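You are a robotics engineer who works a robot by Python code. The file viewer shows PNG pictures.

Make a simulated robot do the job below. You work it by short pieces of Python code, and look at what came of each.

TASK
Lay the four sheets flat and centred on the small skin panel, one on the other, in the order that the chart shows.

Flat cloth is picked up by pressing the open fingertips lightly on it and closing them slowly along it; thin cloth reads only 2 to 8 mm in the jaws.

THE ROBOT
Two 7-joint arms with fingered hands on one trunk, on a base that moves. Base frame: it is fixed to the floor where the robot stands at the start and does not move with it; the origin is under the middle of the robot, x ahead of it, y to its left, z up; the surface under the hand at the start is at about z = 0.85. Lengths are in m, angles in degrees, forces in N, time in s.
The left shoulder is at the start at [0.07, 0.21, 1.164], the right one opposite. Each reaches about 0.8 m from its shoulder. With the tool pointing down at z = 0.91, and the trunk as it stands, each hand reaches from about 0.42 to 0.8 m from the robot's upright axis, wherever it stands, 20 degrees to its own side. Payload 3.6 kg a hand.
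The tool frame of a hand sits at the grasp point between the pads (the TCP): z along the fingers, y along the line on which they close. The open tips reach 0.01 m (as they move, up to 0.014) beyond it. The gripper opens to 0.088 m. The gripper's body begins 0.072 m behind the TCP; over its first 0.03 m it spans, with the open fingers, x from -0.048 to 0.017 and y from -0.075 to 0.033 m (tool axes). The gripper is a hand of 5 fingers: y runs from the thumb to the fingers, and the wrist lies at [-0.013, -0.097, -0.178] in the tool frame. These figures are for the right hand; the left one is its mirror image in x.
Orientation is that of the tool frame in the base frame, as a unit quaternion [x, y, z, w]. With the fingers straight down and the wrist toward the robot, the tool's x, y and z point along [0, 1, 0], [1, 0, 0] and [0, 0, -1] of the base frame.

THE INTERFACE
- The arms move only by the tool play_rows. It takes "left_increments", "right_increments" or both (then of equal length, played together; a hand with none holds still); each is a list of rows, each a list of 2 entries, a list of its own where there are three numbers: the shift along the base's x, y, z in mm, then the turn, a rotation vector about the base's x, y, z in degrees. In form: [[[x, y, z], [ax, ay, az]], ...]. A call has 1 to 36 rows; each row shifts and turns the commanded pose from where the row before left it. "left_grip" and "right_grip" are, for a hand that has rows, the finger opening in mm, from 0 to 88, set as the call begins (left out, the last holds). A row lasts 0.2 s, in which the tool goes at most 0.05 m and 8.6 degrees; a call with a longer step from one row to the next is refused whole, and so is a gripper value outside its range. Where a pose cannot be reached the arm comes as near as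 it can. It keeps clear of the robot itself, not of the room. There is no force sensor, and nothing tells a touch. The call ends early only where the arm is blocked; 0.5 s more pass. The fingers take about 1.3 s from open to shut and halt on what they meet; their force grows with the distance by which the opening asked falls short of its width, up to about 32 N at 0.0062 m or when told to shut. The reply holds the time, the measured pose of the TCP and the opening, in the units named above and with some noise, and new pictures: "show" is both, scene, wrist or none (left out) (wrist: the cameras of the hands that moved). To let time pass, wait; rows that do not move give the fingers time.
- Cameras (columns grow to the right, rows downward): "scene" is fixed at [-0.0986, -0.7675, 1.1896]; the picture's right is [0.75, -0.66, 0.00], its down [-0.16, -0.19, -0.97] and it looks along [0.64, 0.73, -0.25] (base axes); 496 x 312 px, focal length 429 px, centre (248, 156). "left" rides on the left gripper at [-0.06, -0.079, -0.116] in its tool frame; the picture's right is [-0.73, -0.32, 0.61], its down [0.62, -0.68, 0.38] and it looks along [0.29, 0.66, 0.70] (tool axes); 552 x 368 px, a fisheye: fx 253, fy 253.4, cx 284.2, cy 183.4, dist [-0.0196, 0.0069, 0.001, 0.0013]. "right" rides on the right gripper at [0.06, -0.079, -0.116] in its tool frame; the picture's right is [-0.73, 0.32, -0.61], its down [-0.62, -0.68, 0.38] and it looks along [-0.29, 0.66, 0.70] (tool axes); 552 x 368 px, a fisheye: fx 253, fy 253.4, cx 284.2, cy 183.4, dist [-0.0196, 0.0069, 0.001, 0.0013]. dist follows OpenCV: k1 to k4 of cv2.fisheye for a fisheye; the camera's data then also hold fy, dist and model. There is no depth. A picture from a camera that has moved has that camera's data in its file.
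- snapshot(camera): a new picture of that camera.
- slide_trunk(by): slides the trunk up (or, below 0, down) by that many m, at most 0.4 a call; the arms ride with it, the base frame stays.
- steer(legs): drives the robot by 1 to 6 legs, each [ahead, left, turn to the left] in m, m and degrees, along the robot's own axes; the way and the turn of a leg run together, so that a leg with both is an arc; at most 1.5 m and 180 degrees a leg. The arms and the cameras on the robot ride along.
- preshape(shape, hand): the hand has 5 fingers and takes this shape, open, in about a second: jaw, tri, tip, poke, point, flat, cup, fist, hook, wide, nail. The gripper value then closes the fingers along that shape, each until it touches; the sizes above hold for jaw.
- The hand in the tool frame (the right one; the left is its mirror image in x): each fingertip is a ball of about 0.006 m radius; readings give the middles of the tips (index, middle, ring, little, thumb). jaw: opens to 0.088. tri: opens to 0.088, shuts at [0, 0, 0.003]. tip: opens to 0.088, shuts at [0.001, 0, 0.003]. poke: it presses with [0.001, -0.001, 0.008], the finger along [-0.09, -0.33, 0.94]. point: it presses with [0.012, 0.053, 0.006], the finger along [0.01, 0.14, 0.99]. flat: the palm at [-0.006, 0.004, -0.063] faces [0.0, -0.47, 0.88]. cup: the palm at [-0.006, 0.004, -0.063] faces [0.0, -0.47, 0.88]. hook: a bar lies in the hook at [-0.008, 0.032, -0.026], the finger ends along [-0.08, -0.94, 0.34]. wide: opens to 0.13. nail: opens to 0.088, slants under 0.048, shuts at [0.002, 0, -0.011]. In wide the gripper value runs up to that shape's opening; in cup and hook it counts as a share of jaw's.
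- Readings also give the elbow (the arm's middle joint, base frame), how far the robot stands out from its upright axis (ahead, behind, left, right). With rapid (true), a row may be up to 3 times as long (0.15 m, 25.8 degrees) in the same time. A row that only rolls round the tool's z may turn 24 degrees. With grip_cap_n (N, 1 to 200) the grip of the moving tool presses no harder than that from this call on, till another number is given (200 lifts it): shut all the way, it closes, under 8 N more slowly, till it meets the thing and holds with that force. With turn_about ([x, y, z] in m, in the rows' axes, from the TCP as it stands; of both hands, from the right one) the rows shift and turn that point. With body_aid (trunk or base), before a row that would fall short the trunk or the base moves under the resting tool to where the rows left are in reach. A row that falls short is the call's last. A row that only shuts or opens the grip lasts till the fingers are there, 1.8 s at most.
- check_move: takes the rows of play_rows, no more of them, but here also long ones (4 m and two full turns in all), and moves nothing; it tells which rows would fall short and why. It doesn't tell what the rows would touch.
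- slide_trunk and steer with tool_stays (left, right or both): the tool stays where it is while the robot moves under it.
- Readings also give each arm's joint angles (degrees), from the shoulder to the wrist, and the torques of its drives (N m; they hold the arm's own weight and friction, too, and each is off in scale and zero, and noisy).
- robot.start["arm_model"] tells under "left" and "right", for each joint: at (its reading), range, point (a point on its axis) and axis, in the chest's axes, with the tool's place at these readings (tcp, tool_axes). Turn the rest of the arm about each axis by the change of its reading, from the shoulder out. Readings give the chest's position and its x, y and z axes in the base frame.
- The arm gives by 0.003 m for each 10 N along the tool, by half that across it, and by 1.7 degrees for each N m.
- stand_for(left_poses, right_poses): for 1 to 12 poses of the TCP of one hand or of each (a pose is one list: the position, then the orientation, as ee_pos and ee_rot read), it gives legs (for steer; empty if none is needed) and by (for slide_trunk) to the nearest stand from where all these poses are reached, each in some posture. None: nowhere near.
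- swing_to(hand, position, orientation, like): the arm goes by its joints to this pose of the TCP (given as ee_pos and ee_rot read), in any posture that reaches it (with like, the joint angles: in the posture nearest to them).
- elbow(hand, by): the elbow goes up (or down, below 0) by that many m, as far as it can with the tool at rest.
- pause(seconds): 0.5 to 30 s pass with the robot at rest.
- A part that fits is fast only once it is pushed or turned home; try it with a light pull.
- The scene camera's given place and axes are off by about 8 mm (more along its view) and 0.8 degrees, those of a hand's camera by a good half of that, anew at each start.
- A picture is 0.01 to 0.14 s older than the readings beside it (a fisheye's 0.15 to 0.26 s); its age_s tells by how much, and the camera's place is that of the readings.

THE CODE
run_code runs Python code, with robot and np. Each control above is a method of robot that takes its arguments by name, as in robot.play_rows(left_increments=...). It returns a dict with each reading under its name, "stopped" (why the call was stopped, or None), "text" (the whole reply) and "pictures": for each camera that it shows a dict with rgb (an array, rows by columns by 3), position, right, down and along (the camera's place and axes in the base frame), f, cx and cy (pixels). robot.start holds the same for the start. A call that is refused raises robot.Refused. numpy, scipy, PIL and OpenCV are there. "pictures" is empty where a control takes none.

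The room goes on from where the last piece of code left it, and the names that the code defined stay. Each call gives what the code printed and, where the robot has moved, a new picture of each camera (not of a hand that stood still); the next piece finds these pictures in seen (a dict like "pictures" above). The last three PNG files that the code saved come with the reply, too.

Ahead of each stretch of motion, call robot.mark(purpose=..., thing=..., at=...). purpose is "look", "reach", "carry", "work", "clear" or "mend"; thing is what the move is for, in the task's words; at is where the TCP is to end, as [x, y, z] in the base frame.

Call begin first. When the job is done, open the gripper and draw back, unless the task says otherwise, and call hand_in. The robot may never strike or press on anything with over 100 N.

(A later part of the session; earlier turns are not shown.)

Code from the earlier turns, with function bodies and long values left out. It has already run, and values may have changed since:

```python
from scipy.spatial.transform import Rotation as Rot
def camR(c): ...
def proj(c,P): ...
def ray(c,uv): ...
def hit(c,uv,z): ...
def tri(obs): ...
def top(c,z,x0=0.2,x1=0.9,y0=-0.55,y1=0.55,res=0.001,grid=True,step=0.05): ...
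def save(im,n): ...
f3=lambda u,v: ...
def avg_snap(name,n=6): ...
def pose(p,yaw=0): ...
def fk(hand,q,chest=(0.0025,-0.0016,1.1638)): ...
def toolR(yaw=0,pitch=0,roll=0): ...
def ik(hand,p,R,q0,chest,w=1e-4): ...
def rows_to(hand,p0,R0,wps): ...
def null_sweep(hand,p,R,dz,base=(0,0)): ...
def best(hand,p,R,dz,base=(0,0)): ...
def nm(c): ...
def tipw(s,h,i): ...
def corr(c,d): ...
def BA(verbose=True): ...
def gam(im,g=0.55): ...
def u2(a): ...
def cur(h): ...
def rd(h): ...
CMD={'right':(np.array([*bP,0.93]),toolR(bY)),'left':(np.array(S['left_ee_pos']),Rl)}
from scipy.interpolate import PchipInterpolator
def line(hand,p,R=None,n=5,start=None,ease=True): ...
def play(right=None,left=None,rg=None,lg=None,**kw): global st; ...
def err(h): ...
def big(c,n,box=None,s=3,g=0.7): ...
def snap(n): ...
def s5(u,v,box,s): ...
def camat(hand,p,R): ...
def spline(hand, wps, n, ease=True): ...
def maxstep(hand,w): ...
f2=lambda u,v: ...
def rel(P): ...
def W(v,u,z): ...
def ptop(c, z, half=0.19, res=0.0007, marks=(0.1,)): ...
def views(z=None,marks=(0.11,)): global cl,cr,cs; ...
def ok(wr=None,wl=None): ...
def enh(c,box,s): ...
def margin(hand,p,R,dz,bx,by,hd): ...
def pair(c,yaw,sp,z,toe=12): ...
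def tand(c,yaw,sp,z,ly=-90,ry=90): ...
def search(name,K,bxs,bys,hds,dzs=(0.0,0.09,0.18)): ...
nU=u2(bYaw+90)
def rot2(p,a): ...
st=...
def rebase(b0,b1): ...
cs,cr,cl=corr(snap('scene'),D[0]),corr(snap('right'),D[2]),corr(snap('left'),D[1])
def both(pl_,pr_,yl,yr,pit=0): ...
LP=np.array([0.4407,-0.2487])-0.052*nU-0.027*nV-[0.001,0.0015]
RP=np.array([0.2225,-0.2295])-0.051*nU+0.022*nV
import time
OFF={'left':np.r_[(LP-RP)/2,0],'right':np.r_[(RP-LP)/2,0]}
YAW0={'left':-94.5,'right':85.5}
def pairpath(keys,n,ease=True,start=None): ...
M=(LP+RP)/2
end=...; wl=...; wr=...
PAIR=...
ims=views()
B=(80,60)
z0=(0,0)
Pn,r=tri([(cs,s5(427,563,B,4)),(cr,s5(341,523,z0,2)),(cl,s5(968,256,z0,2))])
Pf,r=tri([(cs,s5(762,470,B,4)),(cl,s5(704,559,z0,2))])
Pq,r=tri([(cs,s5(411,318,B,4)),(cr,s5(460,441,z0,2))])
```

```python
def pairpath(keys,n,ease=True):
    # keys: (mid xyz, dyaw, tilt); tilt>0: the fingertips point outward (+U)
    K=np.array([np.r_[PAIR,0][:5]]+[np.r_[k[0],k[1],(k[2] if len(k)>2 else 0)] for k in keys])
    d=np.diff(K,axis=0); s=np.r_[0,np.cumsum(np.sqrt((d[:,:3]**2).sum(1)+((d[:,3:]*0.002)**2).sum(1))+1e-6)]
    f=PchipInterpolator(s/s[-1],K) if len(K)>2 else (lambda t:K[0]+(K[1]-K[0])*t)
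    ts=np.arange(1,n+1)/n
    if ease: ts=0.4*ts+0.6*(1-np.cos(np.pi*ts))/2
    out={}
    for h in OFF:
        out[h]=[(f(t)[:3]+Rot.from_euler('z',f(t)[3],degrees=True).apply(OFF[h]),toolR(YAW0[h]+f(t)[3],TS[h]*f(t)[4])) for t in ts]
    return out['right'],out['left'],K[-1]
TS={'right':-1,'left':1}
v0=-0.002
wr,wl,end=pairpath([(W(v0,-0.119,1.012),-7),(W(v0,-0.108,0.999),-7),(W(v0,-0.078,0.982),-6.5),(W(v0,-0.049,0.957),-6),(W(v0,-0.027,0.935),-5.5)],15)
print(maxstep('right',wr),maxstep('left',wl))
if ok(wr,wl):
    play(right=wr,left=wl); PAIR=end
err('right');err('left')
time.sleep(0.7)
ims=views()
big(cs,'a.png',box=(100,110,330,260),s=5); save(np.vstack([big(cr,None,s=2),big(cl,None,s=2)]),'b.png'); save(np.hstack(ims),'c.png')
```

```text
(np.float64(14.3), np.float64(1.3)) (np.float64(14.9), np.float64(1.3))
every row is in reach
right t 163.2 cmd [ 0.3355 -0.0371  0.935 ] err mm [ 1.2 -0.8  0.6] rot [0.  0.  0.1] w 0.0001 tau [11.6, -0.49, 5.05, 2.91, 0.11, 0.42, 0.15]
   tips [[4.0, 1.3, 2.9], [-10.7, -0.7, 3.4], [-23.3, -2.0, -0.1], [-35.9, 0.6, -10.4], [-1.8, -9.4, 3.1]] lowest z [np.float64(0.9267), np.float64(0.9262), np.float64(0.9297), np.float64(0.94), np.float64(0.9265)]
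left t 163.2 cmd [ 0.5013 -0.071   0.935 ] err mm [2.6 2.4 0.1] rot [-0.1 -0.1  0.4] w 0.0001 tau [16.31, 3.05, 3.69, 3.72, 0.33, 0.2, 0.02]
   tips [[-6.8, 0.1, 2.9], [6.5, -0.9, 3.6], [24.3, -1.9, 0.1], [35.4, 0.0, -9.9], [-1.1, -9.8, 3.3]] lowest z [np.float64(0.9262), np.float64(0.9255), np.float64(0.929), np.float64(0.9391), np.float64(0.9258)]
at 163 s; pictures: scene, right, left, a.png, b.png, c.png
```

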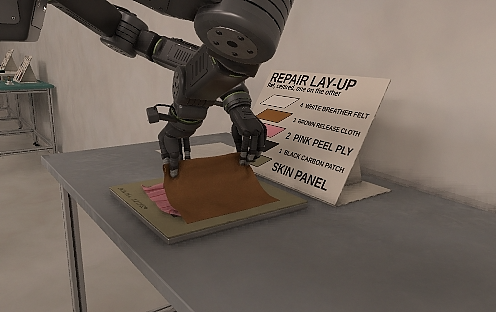

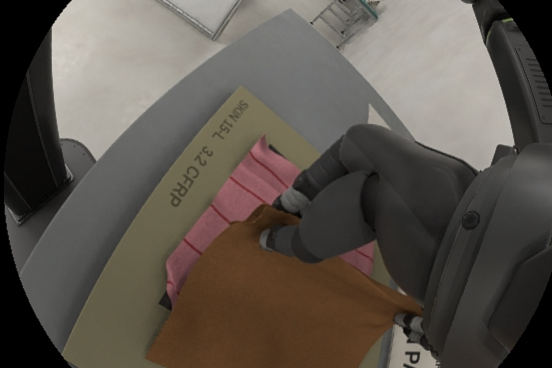

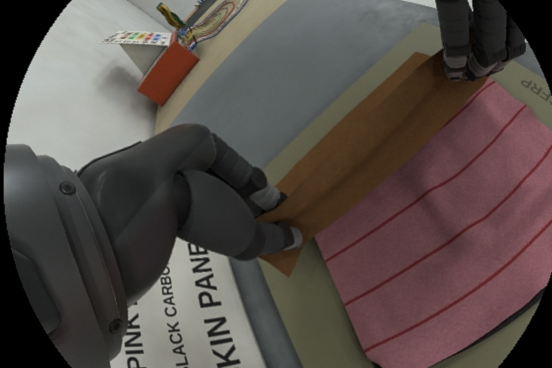

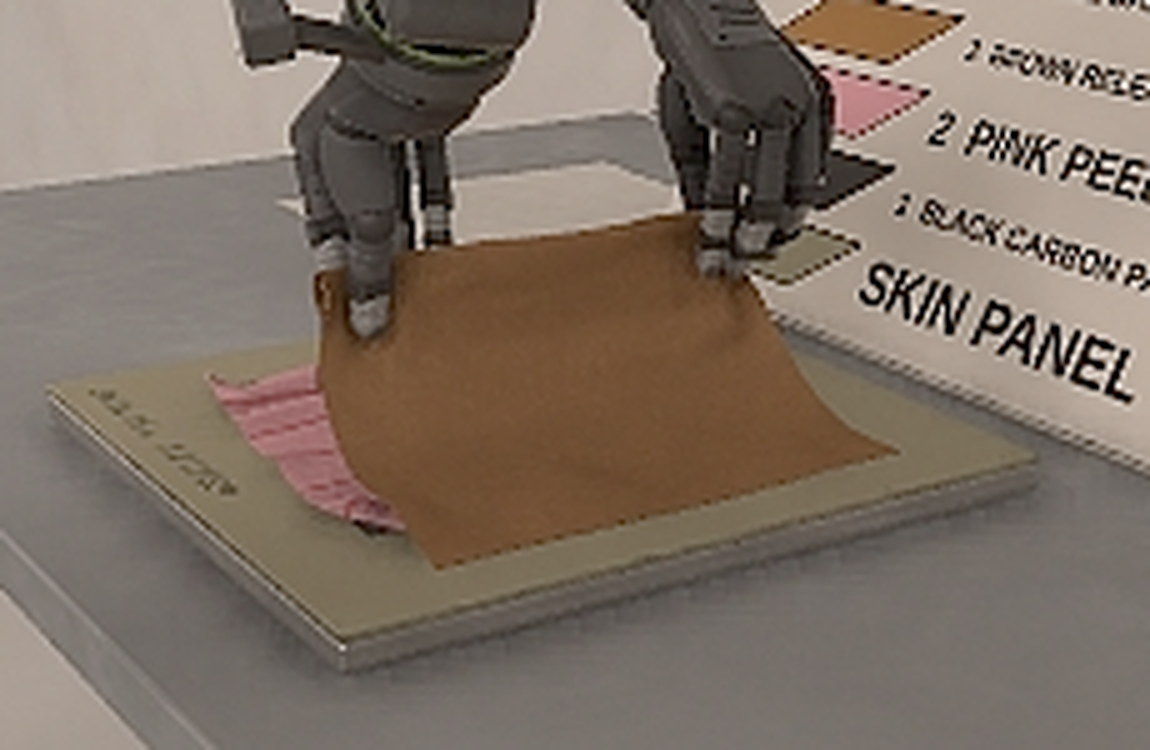

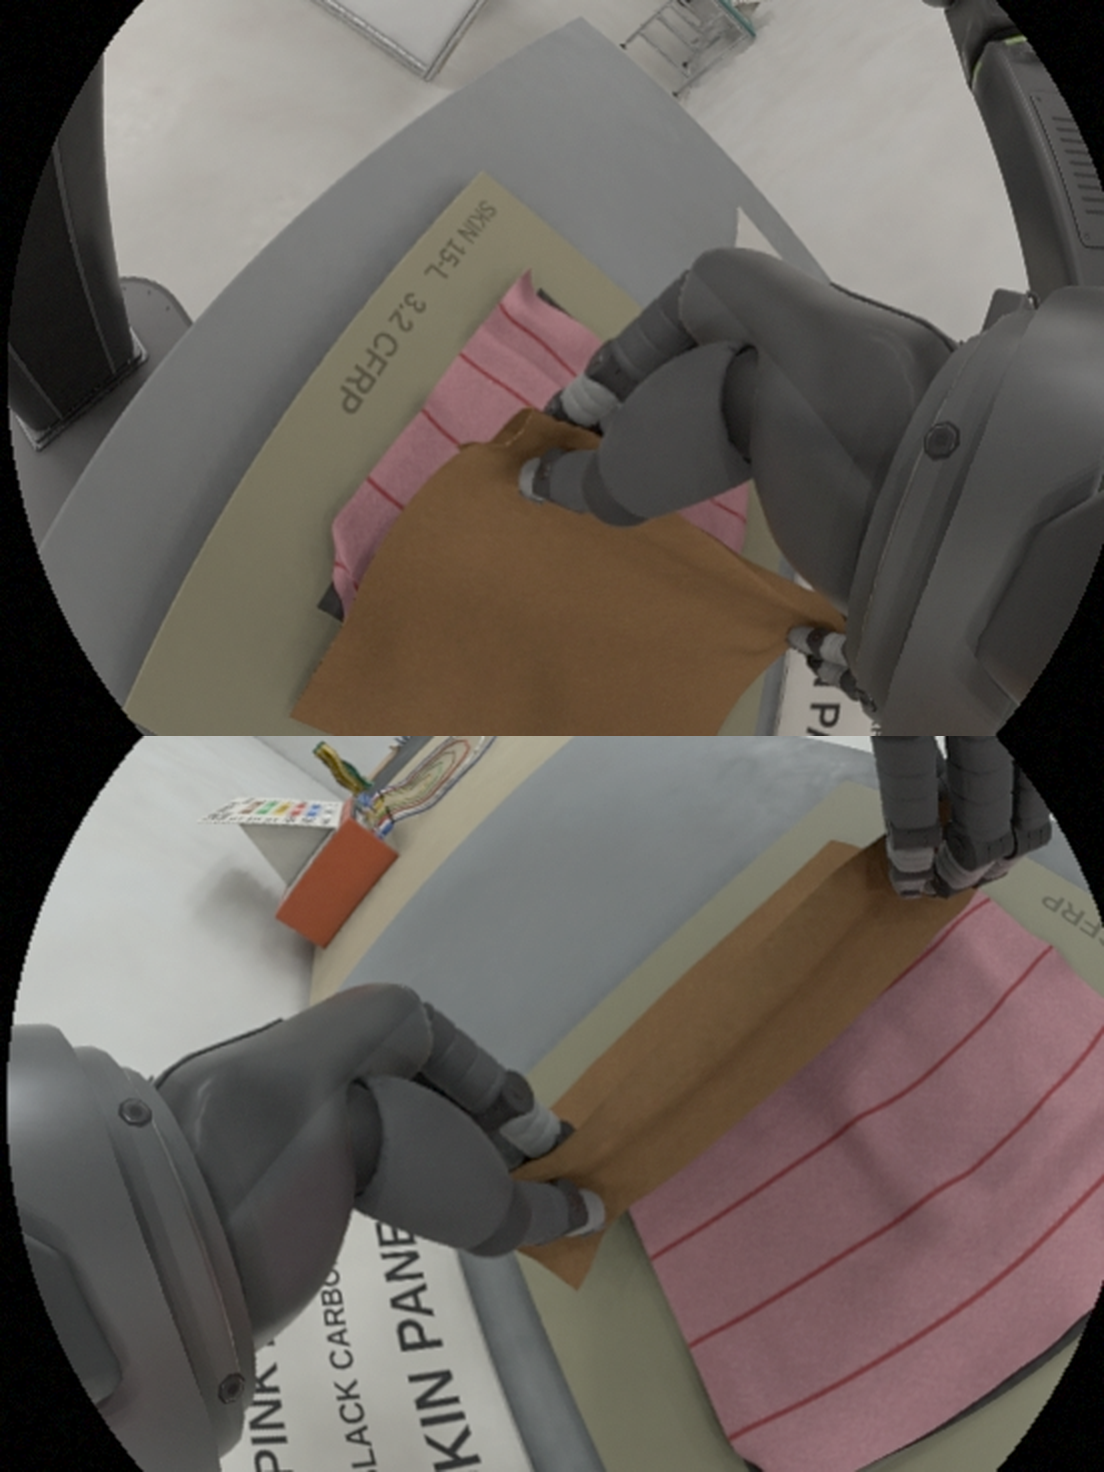

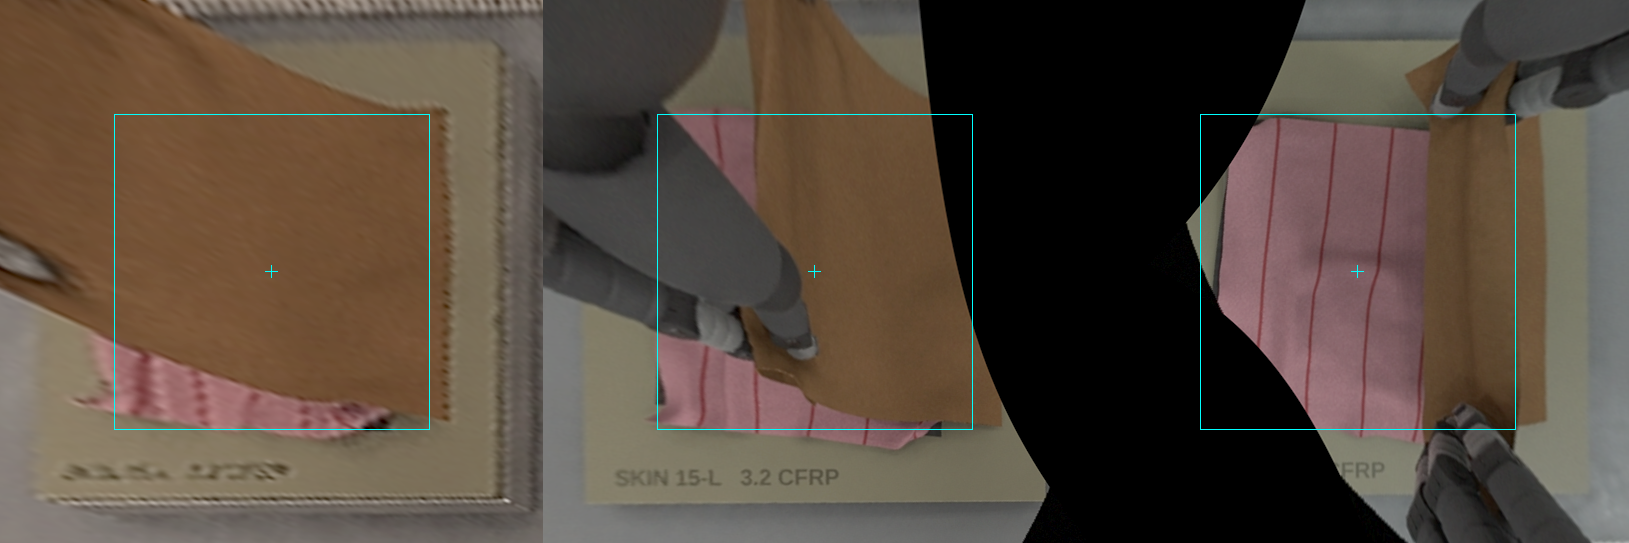

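```python
B=(100,110)
Pn,r=tri([(cs,s5(437,569,B,5)),(cr,s5(290,715,z0,2)),(cl,s5(829,104,z0,2))]);print('near',rel(Pn),r)
print('far',rel(hit(cs,s5(900,452,B,5),0.868)),'near by scene',rel(hit(cs,s5(437,569,B,5),0.868)))
v0=-0.004
wr,wl,end=pairpath([(W(v0,-0.006,0.929),-5.5,5),(W(v0,0.011,0.906),-5.5,15)],7)
print(maxstep('right',wr),maxstep('left',wl))
if ok(wr,wl):
    play(right=wr,left=wl); PAIR=end
err('right');err('left')
time.sleep(0.7)
ims=views()
big(cs,'a.png',box=(100,110,330,260),s=5); save(np.vstack([big(cr,None,s=2),big(cl,None,s=2)]),'b.png'); save(np.hstack(ims),'c.png')
```

```text
near [-0.106  -0.1305  0.867 ] [array([0.7, 0.8]), array([2.8, 2. ]), array([ 2.5, -1.7])]
far [ 0.1098 -0.127   0.868 ] near by scene [-0.1065 -0.1285  0.868 ]
(np.float64(8.7), np.float64(3.0)) (np.float64(8.7), np.float64(3.0))
every row is in reach
right t 165.0 cmd [3.38e-01 9.00e-04 9.06e-01] err mm [ 1.9 -1.9 -0.6] rot [ 0.1 -0.3 -0.2] w 0.0001 tau [10.63, -0.8, 4.65, 2.74, 0.06, 0.58, 0.08]
   tips [[4.0, 1.3, 2.9], [-10.7, -0.7, 3.4], [-23.3, -2.0, -0.1], [-35.9, 0.6, -10.4], [-1.8, -9.4, 3.1]] lowest z [np.float64(0.8969), np.float64(0.896), np.float64(0.8991), np.float64(0.9098), np.float64(0.894)]
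left t 165.0 cmd [ 0.5038 -0.033   0.906 ] err mm [1.5 2.5 1. ] rot [-0.2  0.2  0.5] w 0.0001 tau [16.73, 2.16, 3.27, 2.79, 0.23, 0.0, 0.02]
   tips [[-6.8, 0.1, 2.9], [6.5, -0.9, 3.6], [24.3, -1.9, 0.1], [35.4, 0.0, -9.9], [-1.1, -9.8, 3.3]] lowest z [np.float64(0.8982), np.float64(0.8977), np.float64(0.9013), np.float64(0.9105), np.float64(0.9003)]
at 165 s; pictures: scene, right, left, a.png, b.png, c.png
```

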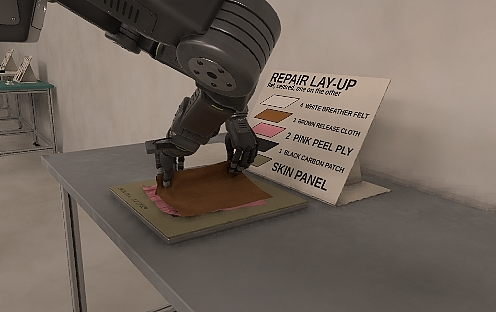

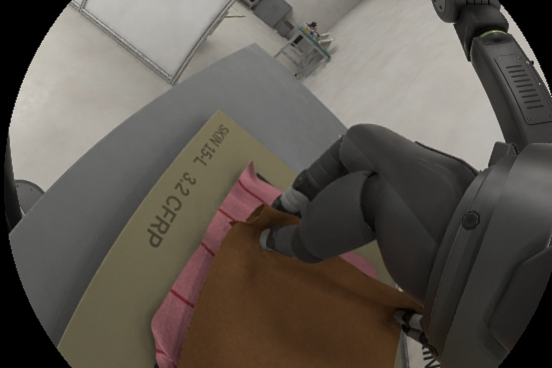

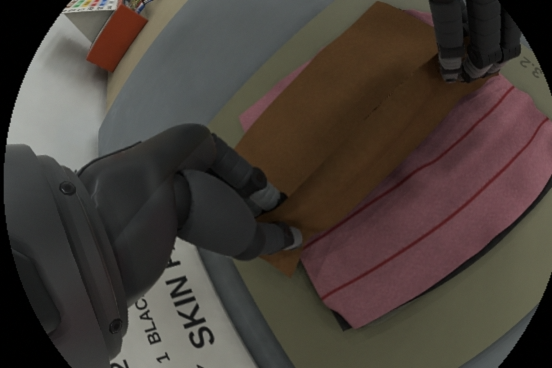

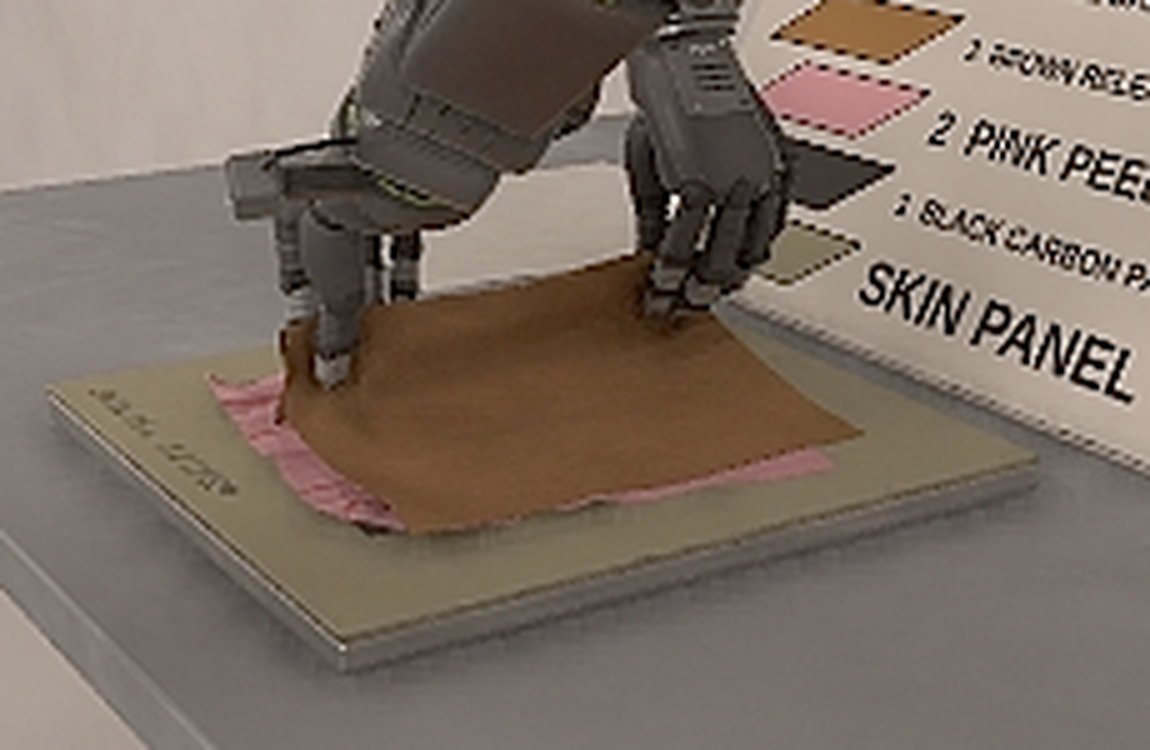

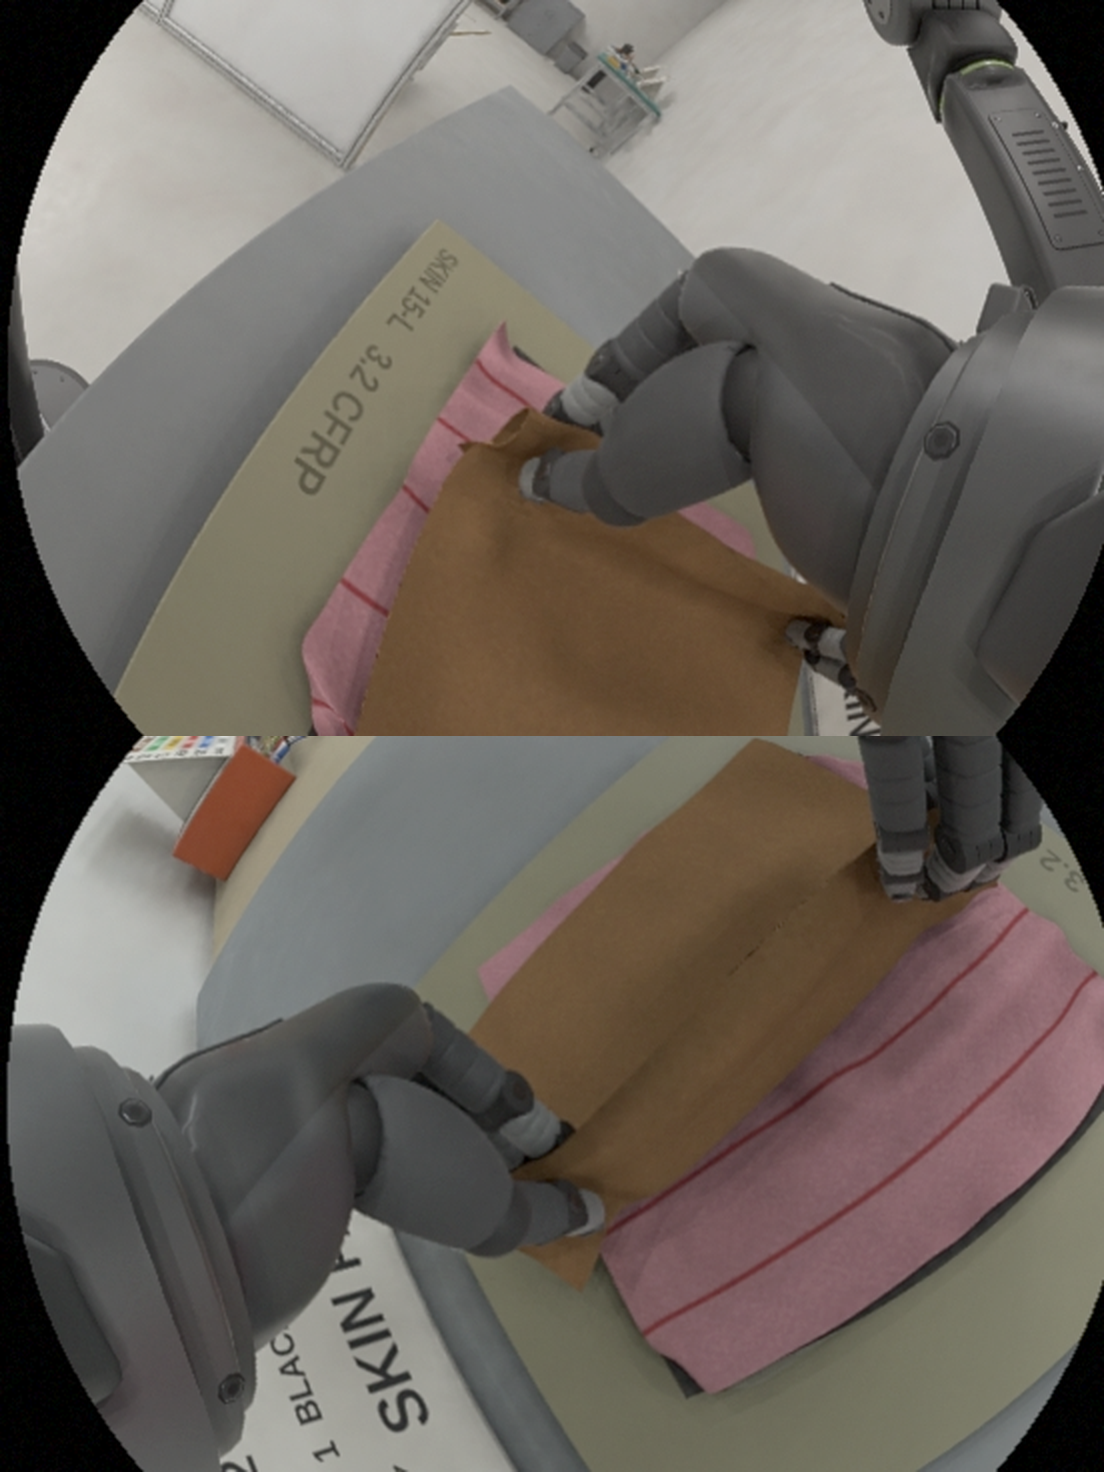

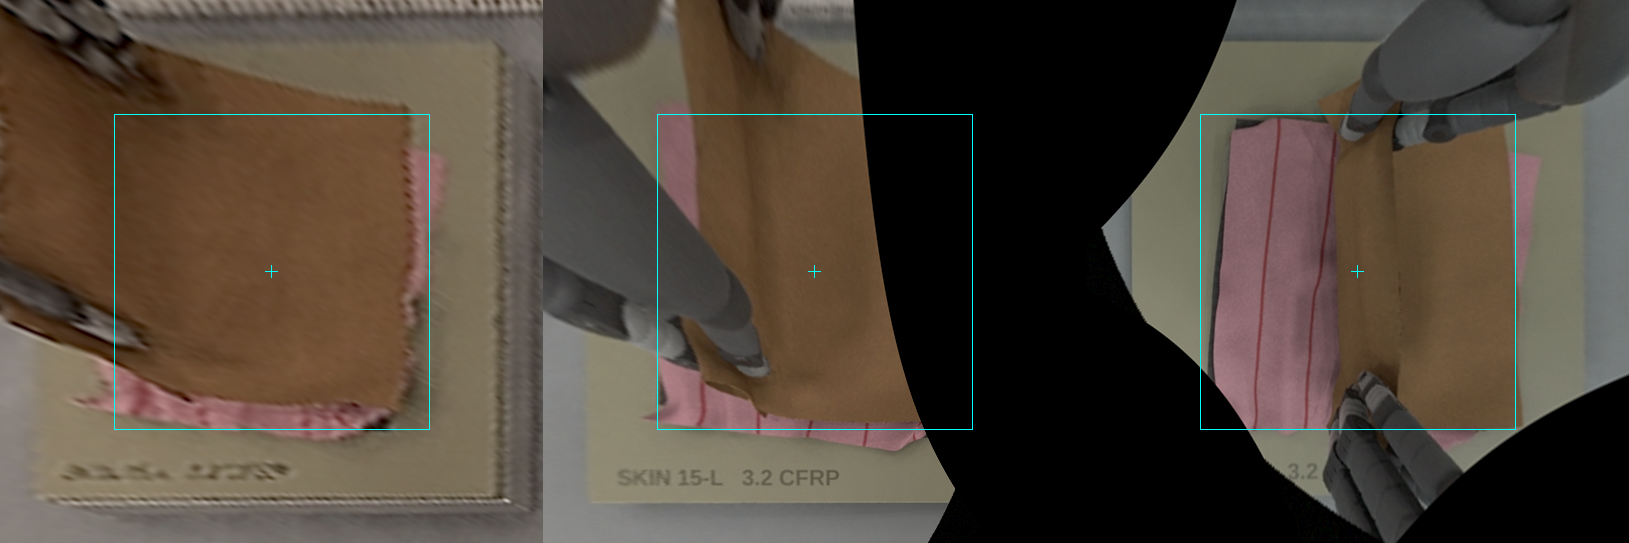

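```python
Pq,r=tri([(cs,s5(277,424,B,5)),(cr,s5(460,441,z0,2))]);print('flap near',rel(Pq),r)
for h in('right','left'): print(h,rel(cur(h)[0]),[rel(tipw(st,h,i)) for i in (0,1,4)])
for uv in [(582,553),(645,460),(720,400),(800,325),(880,245),(940,185)]:
    print(uv,[rel(hit(cl,s5(*uv,z0,2),z)) for z in (0.872,0.878,0.884)])
print('cam',rel(cl['position']))
Pn,r=tri([(cs,s5(420,535,B,5)),(cl,s5(756,3,z0,2))]);print('near right',rel(Pn),r)
print('far',[rel(hit(cs,s5(864,433,B,5),z)) for z in (0.868,0.872)])
big(cs,'a.png',box=(135,160,200,215),s=14); big(cr,'b.png',box=(200,170,330,290),s=7); big(cl,'c.png',box=(230,60,520,310),s=4)
```

```text
flap near [-0.1052  0.0249  0.8776] [array([-0.7,  0.1]), array([1.4, 1.7])]
right [-0.0863  0.0164  0.9054] [array([-0.0901,  0.0186,  0.9029]), array([-0.0755,  0.0159,  0.902 ]), array([-0.0849,  0.008 ,  0.9   ])]
left [0.0815 0.0067 0.907 ] [array([0.0747, 0.0076, 0.9042]), array([0.088 , 0.0081, 0.9037]), array([0.0809, 0.017 , 0.9063])]
(582, 553) [array([0.1151, 0.029 , 0.872 ]), array([0.1119, 0.0301, 0.878 ]), array([0.1087, 0.0312, 0.884 ])]
(645, 460) [array([0.0748, 0.0158, 0.872 ]), array([0.0731, 0.0174, 0.878 ]), array([0.0713, 0.0189, 0.884 ])]
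(720, 400) [array([0.0413, 0.0167, 0.872 ]), array([0.0408, 0.0182, 0.878 ]), array([0.0403, 0.0197, 0.884 ])]
(800, 325) [array([0.0042, 0.016 , 0.872 ]), array([0.005 , 0.0175, 0.878 ]), array([0.0058, 0.0191, 0.884 ])]
(880, 245) [array([-0.0368,  0.0155,  0.872 ]), array([-0.0345,  0.0171,  0.878 ]), array([-0.0322,  0.0186,  0.884 ])]
(940, 185) [array([-0.0722,  0.0162,  0.872 ]), array([-0.0687,  0.0178,  0.878 ]), array([-0.0651,  0.0193,  0.884 ])]
cam [0.0268 0.0591 1.0382]
near right [-0.1021 -0.1066  0.8726] [array([0.1, 0. ]), array([ 0.2, -0.1])]
far [array([ 0.1115, -0.1001,  0.868 ]), array([ 0.1047, -0.1088,  0.872 ])]
at 165 s; pictures: a.png, b.png, c.png
```

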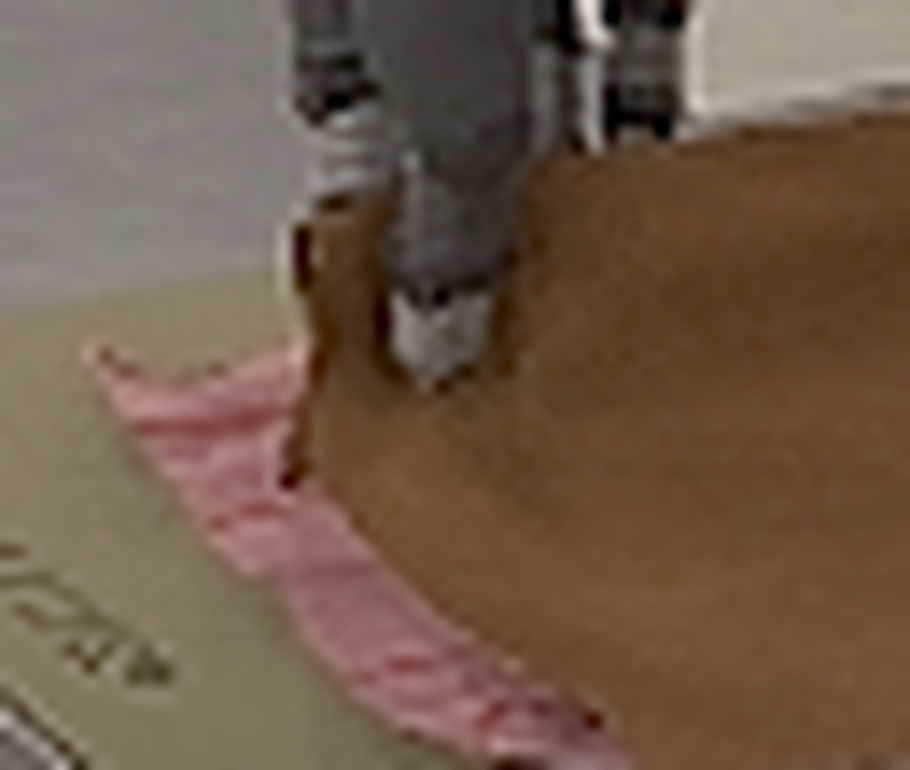

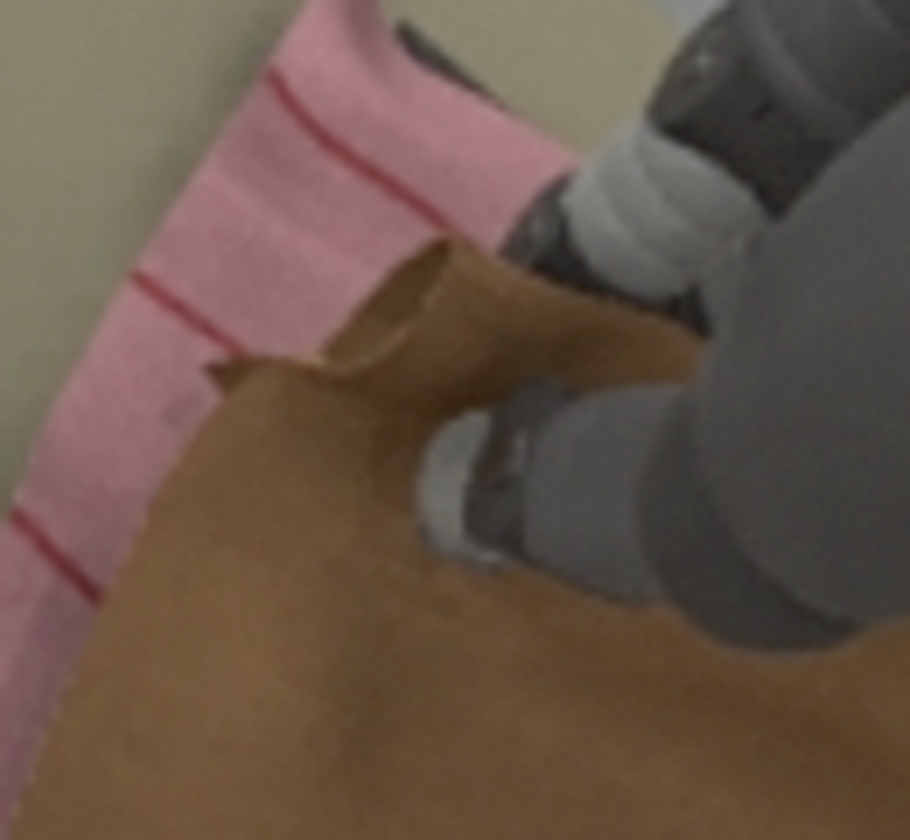

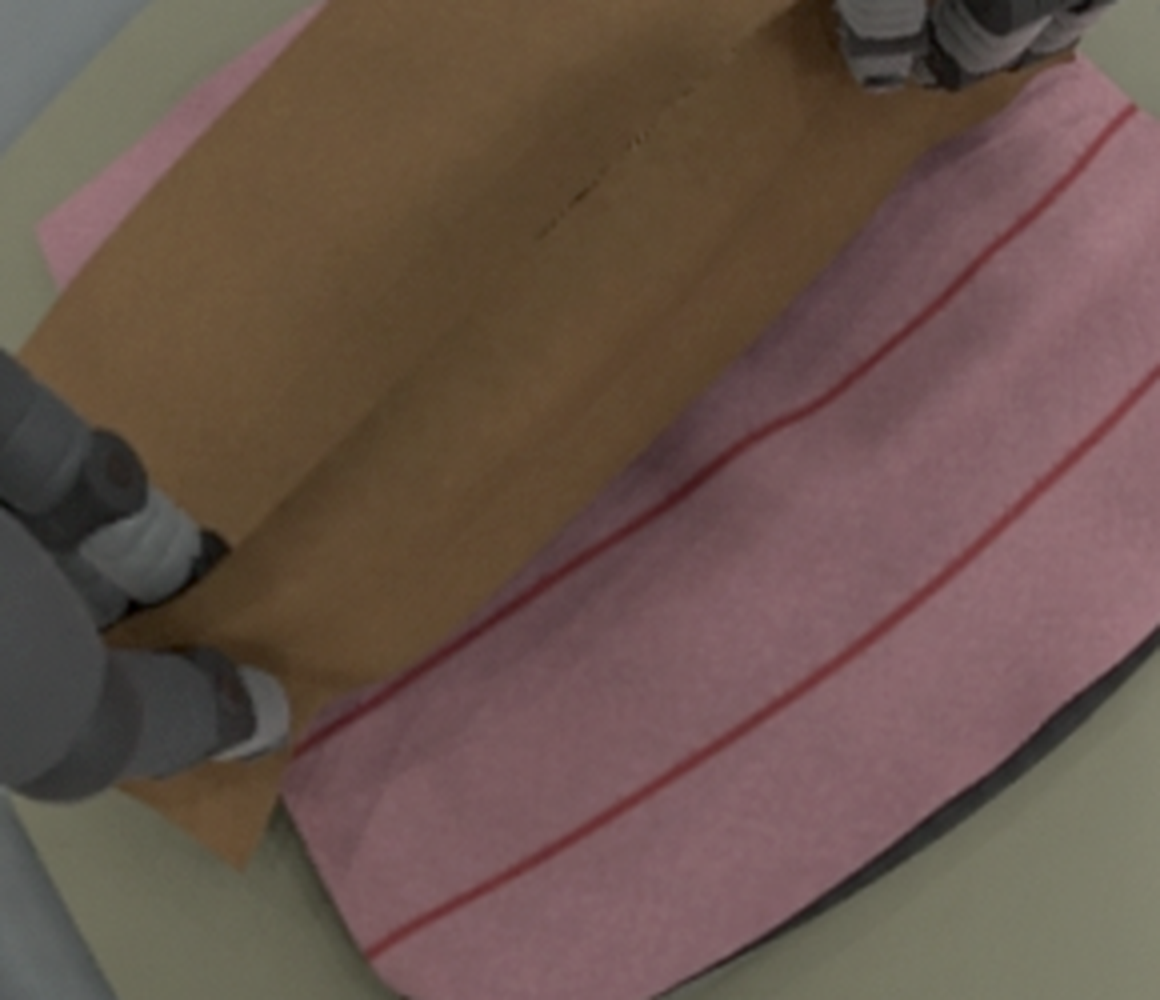

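```python
wr,wl,end=pairpath([(W(v0,0.0105,0.9035),-5.5,32),(W(v0,0.007,0.894),-5.5,33),(W(v0,0.004,0.886),-5.5,24)],9)
print(maxstep('right',wr),maxstep('left',wl))
if ok(wr,wl):
    play(right=wr,left=wl); PAIR=end
err('right');err('left')
time.sleep(0.7)
ims=views()
big(cs,'a.png',box=(100,110,330,260),s=5); save(np.vstack([big(cr,None,s=2),big(cl,None,s=2)]),'b.png'); save(np.hstack(ims),'c.png')
```

```text
(np.float64(9.4), np.float64(4.5)) (np.float64(9.4), np.float64(4.5))
every row is in reach
right t 167.5 cmd [ 0.3372 -0.0061  0.886 ] err mm [-0.  -2.5  0.4] rot [-0.  -0.1  0. ] w 0.0001 tau [9.95, -1.16, 3.6, 3.61, 0.15, 0.16, 0.13]
   tips [[4.0, 1.3, 2.9], [-10.7, -0.7, 3.4], [-23.3, -2.0, -0.1], [-35.9, 0.6, -10.4], [-1.8, -9.4, 3.1]] lowest z [np.float64(0.8783), np.float64(0.877), np.float64(0.8797), np.float64(0.8902), np.float64(0.8737)]
left t 167.5 cmd [ 0.503 -0.04   0.886] err mm [3.1 3.5 0.9] rot [-0.2 -0.2  0.5] w 0.0001 tau [16.26, 2.26, 3.34, 3.39, 0.27, 0.07, -0.05]
   tips [[-6.8, 0.1, 2.9], [6.5, -0.9, 3.6], [24.3, -1.9, 0.1], [35.4, 0.0, -9.9], [-1.1, -9.8, 3.3]] lowest z [np.float64(0.8782), np.float64(0.878), np.float64(0.8817), np.float64(0.8901), np.float64(0.8818)]
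at 168 s; pictures: scene, right, left, a.png, b.png, c.png
```

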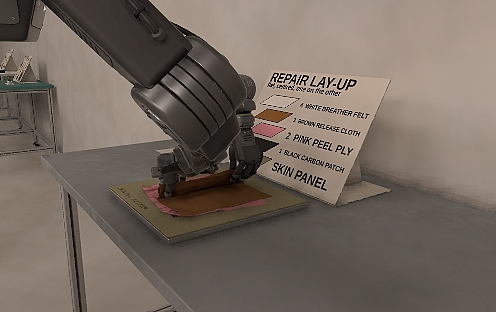

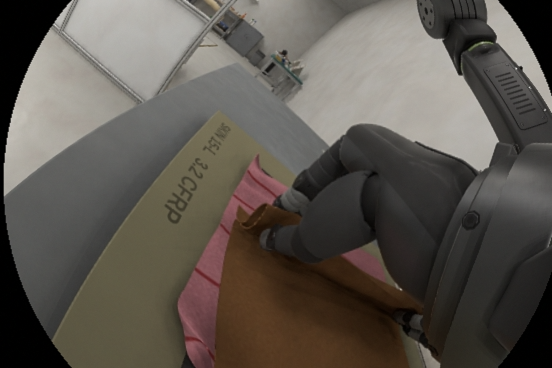

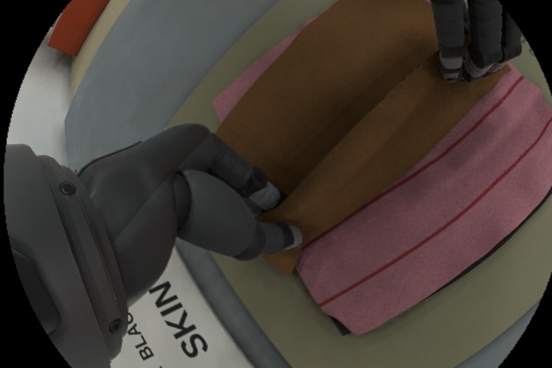

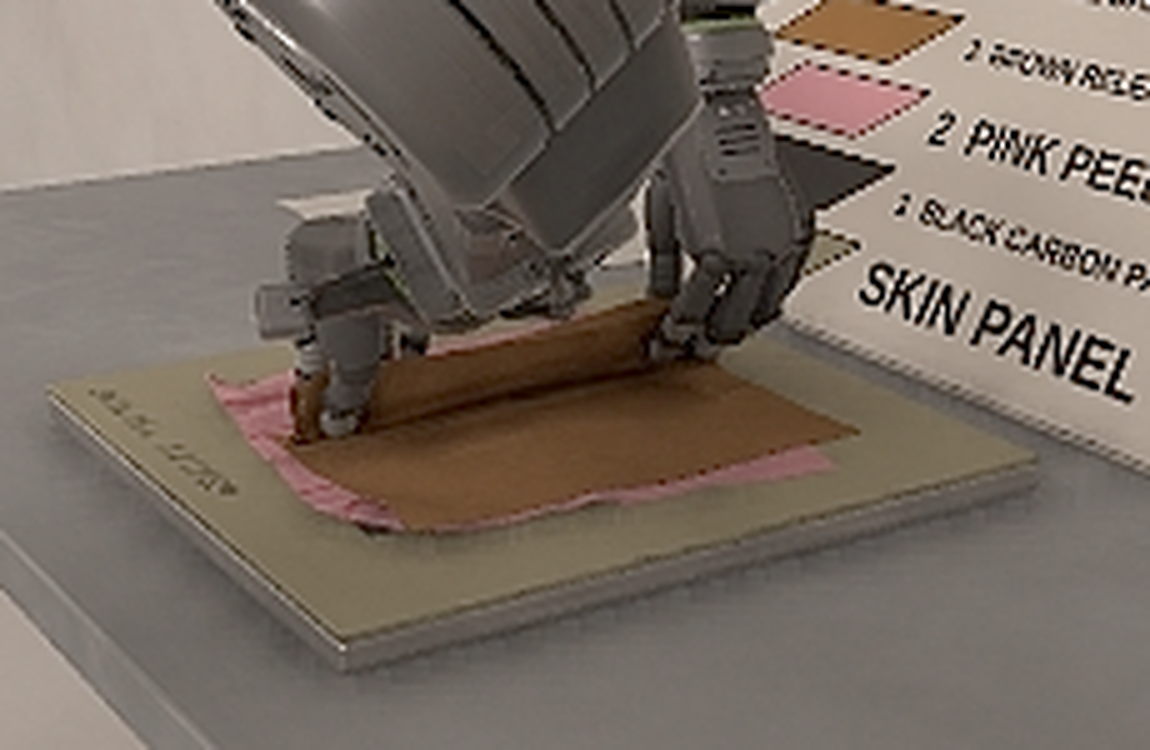

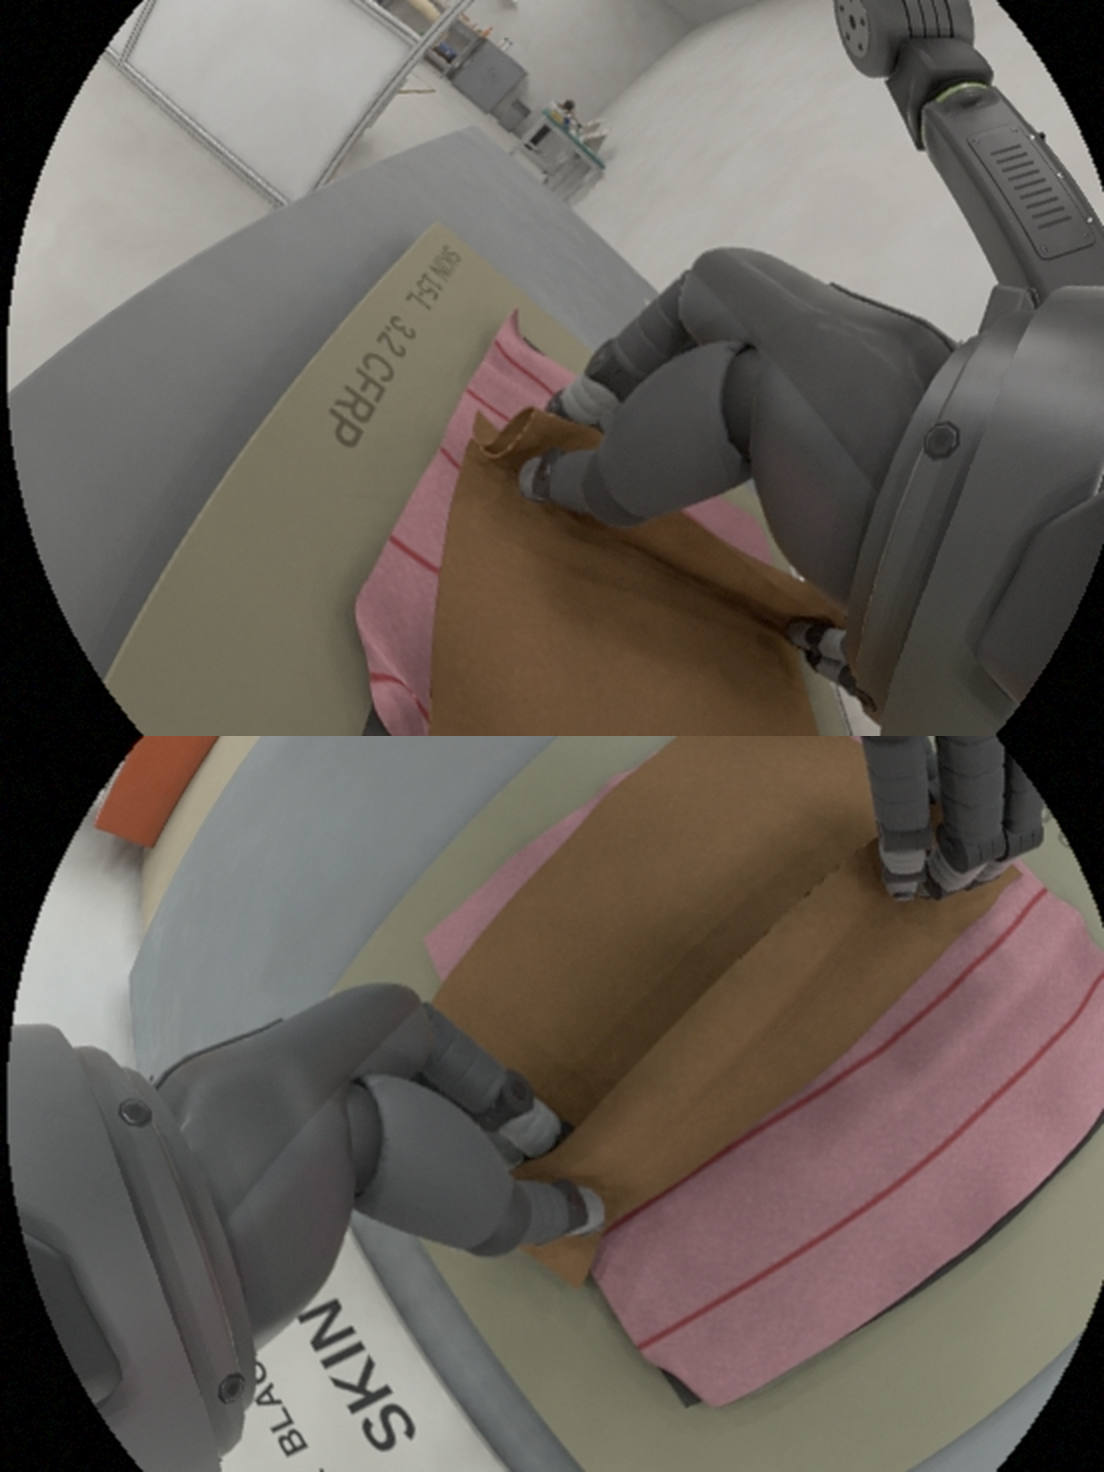

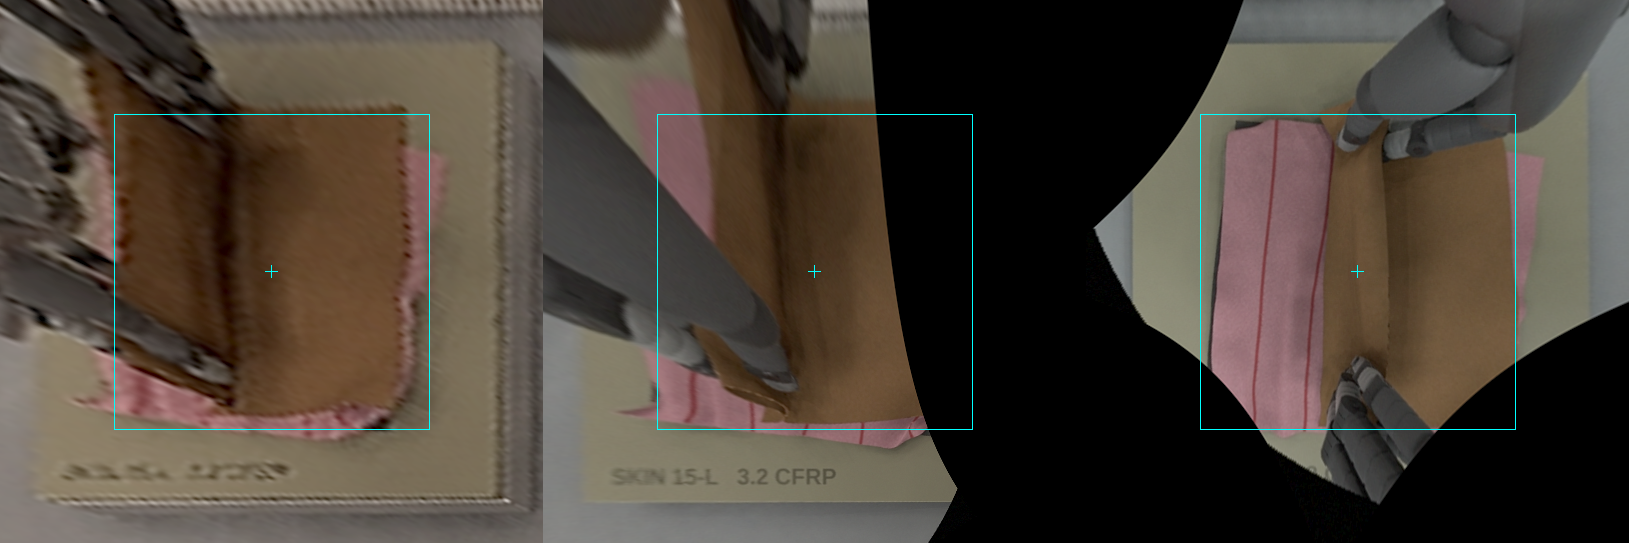

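```python
wr,wl,end=pairpath([(W(v0,0.005,0.8845),-5.5,0)],4)
print(maxstep('right',wr),maxstep('left',wl))
if ok(wr,wl):
    play(right=wr,left=wl); PAIR=end
    robot.mark(purpose='clear',thing='brown release cloth',at=W(-0.088,0.04,0.89))
    wr,wl,end=pairpath([(W(v0,0.024,0.886),-5.5,-1),(W(v0,0.036,0.888),-5.5,-2)],5,ease=False)
    play(right=wr,left=wl,rg=62,lg=62); PAIR=end
err('right');err('left')
time.sleep(1.0)
ims=views()
big(cs,'a.png',box=(100,110,330,260),s=5); save(np.vstack([big(cr,None,s=2),big(cl,None,s=2)]),'b.png'); save(np.hstack(ims),'c.png')
```

```text
(np.float64(0.6), np.float64(7.5)) (np.float64(0.6), np.float64(7.5))
every row is in reach
right t 170.9 cmd [0.341  0.0257 0.888 ] err mm [-0.6  0.1 -1.1] rot [ 0.2 -0.3 -0.1] w 0.0612 tau [10.74, -2.61, 4.96, 2.56, -0.05, 0.46, 0.13]
   tips [[4.6, 36.7, 4.0], [-9.9, 36.3, 3.5], [-23.0, 36.5, 0.3], [-36.3, 36.1, -10.5], [0.2, -38.6, 1.5]] lowest z [np.float64(0.8758), np.float64(0.8764), np.float64(0.8796), np.float64(0.8905), np.float64(0.8805)]
left t 170.9 cmd [ 0.5068 -0.0082  0.888 ] err mm [ 1.1  3.  -0.2] rot [-0.1  0.4  0.2] w 0.0615 tau [13.7, 5.6, 3.31, 3.35, 0.62, -0.02, -0.02]
   tips [[-5.2, 37.4, 3.1], [10.1, 36.7, 2.8], [22.7, 38.8, 0.1], [36.4, 37.7, -11.1], [0.5, -38.6, 2.5]] lowest z [np.float64(0.8802), np.float64(0.8804), np.float64(0.883), np.float64(0.8941), np.float64(0.8778)]
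at 171 s; pictures: scene, right, left, a.png, b.png, c.png
```

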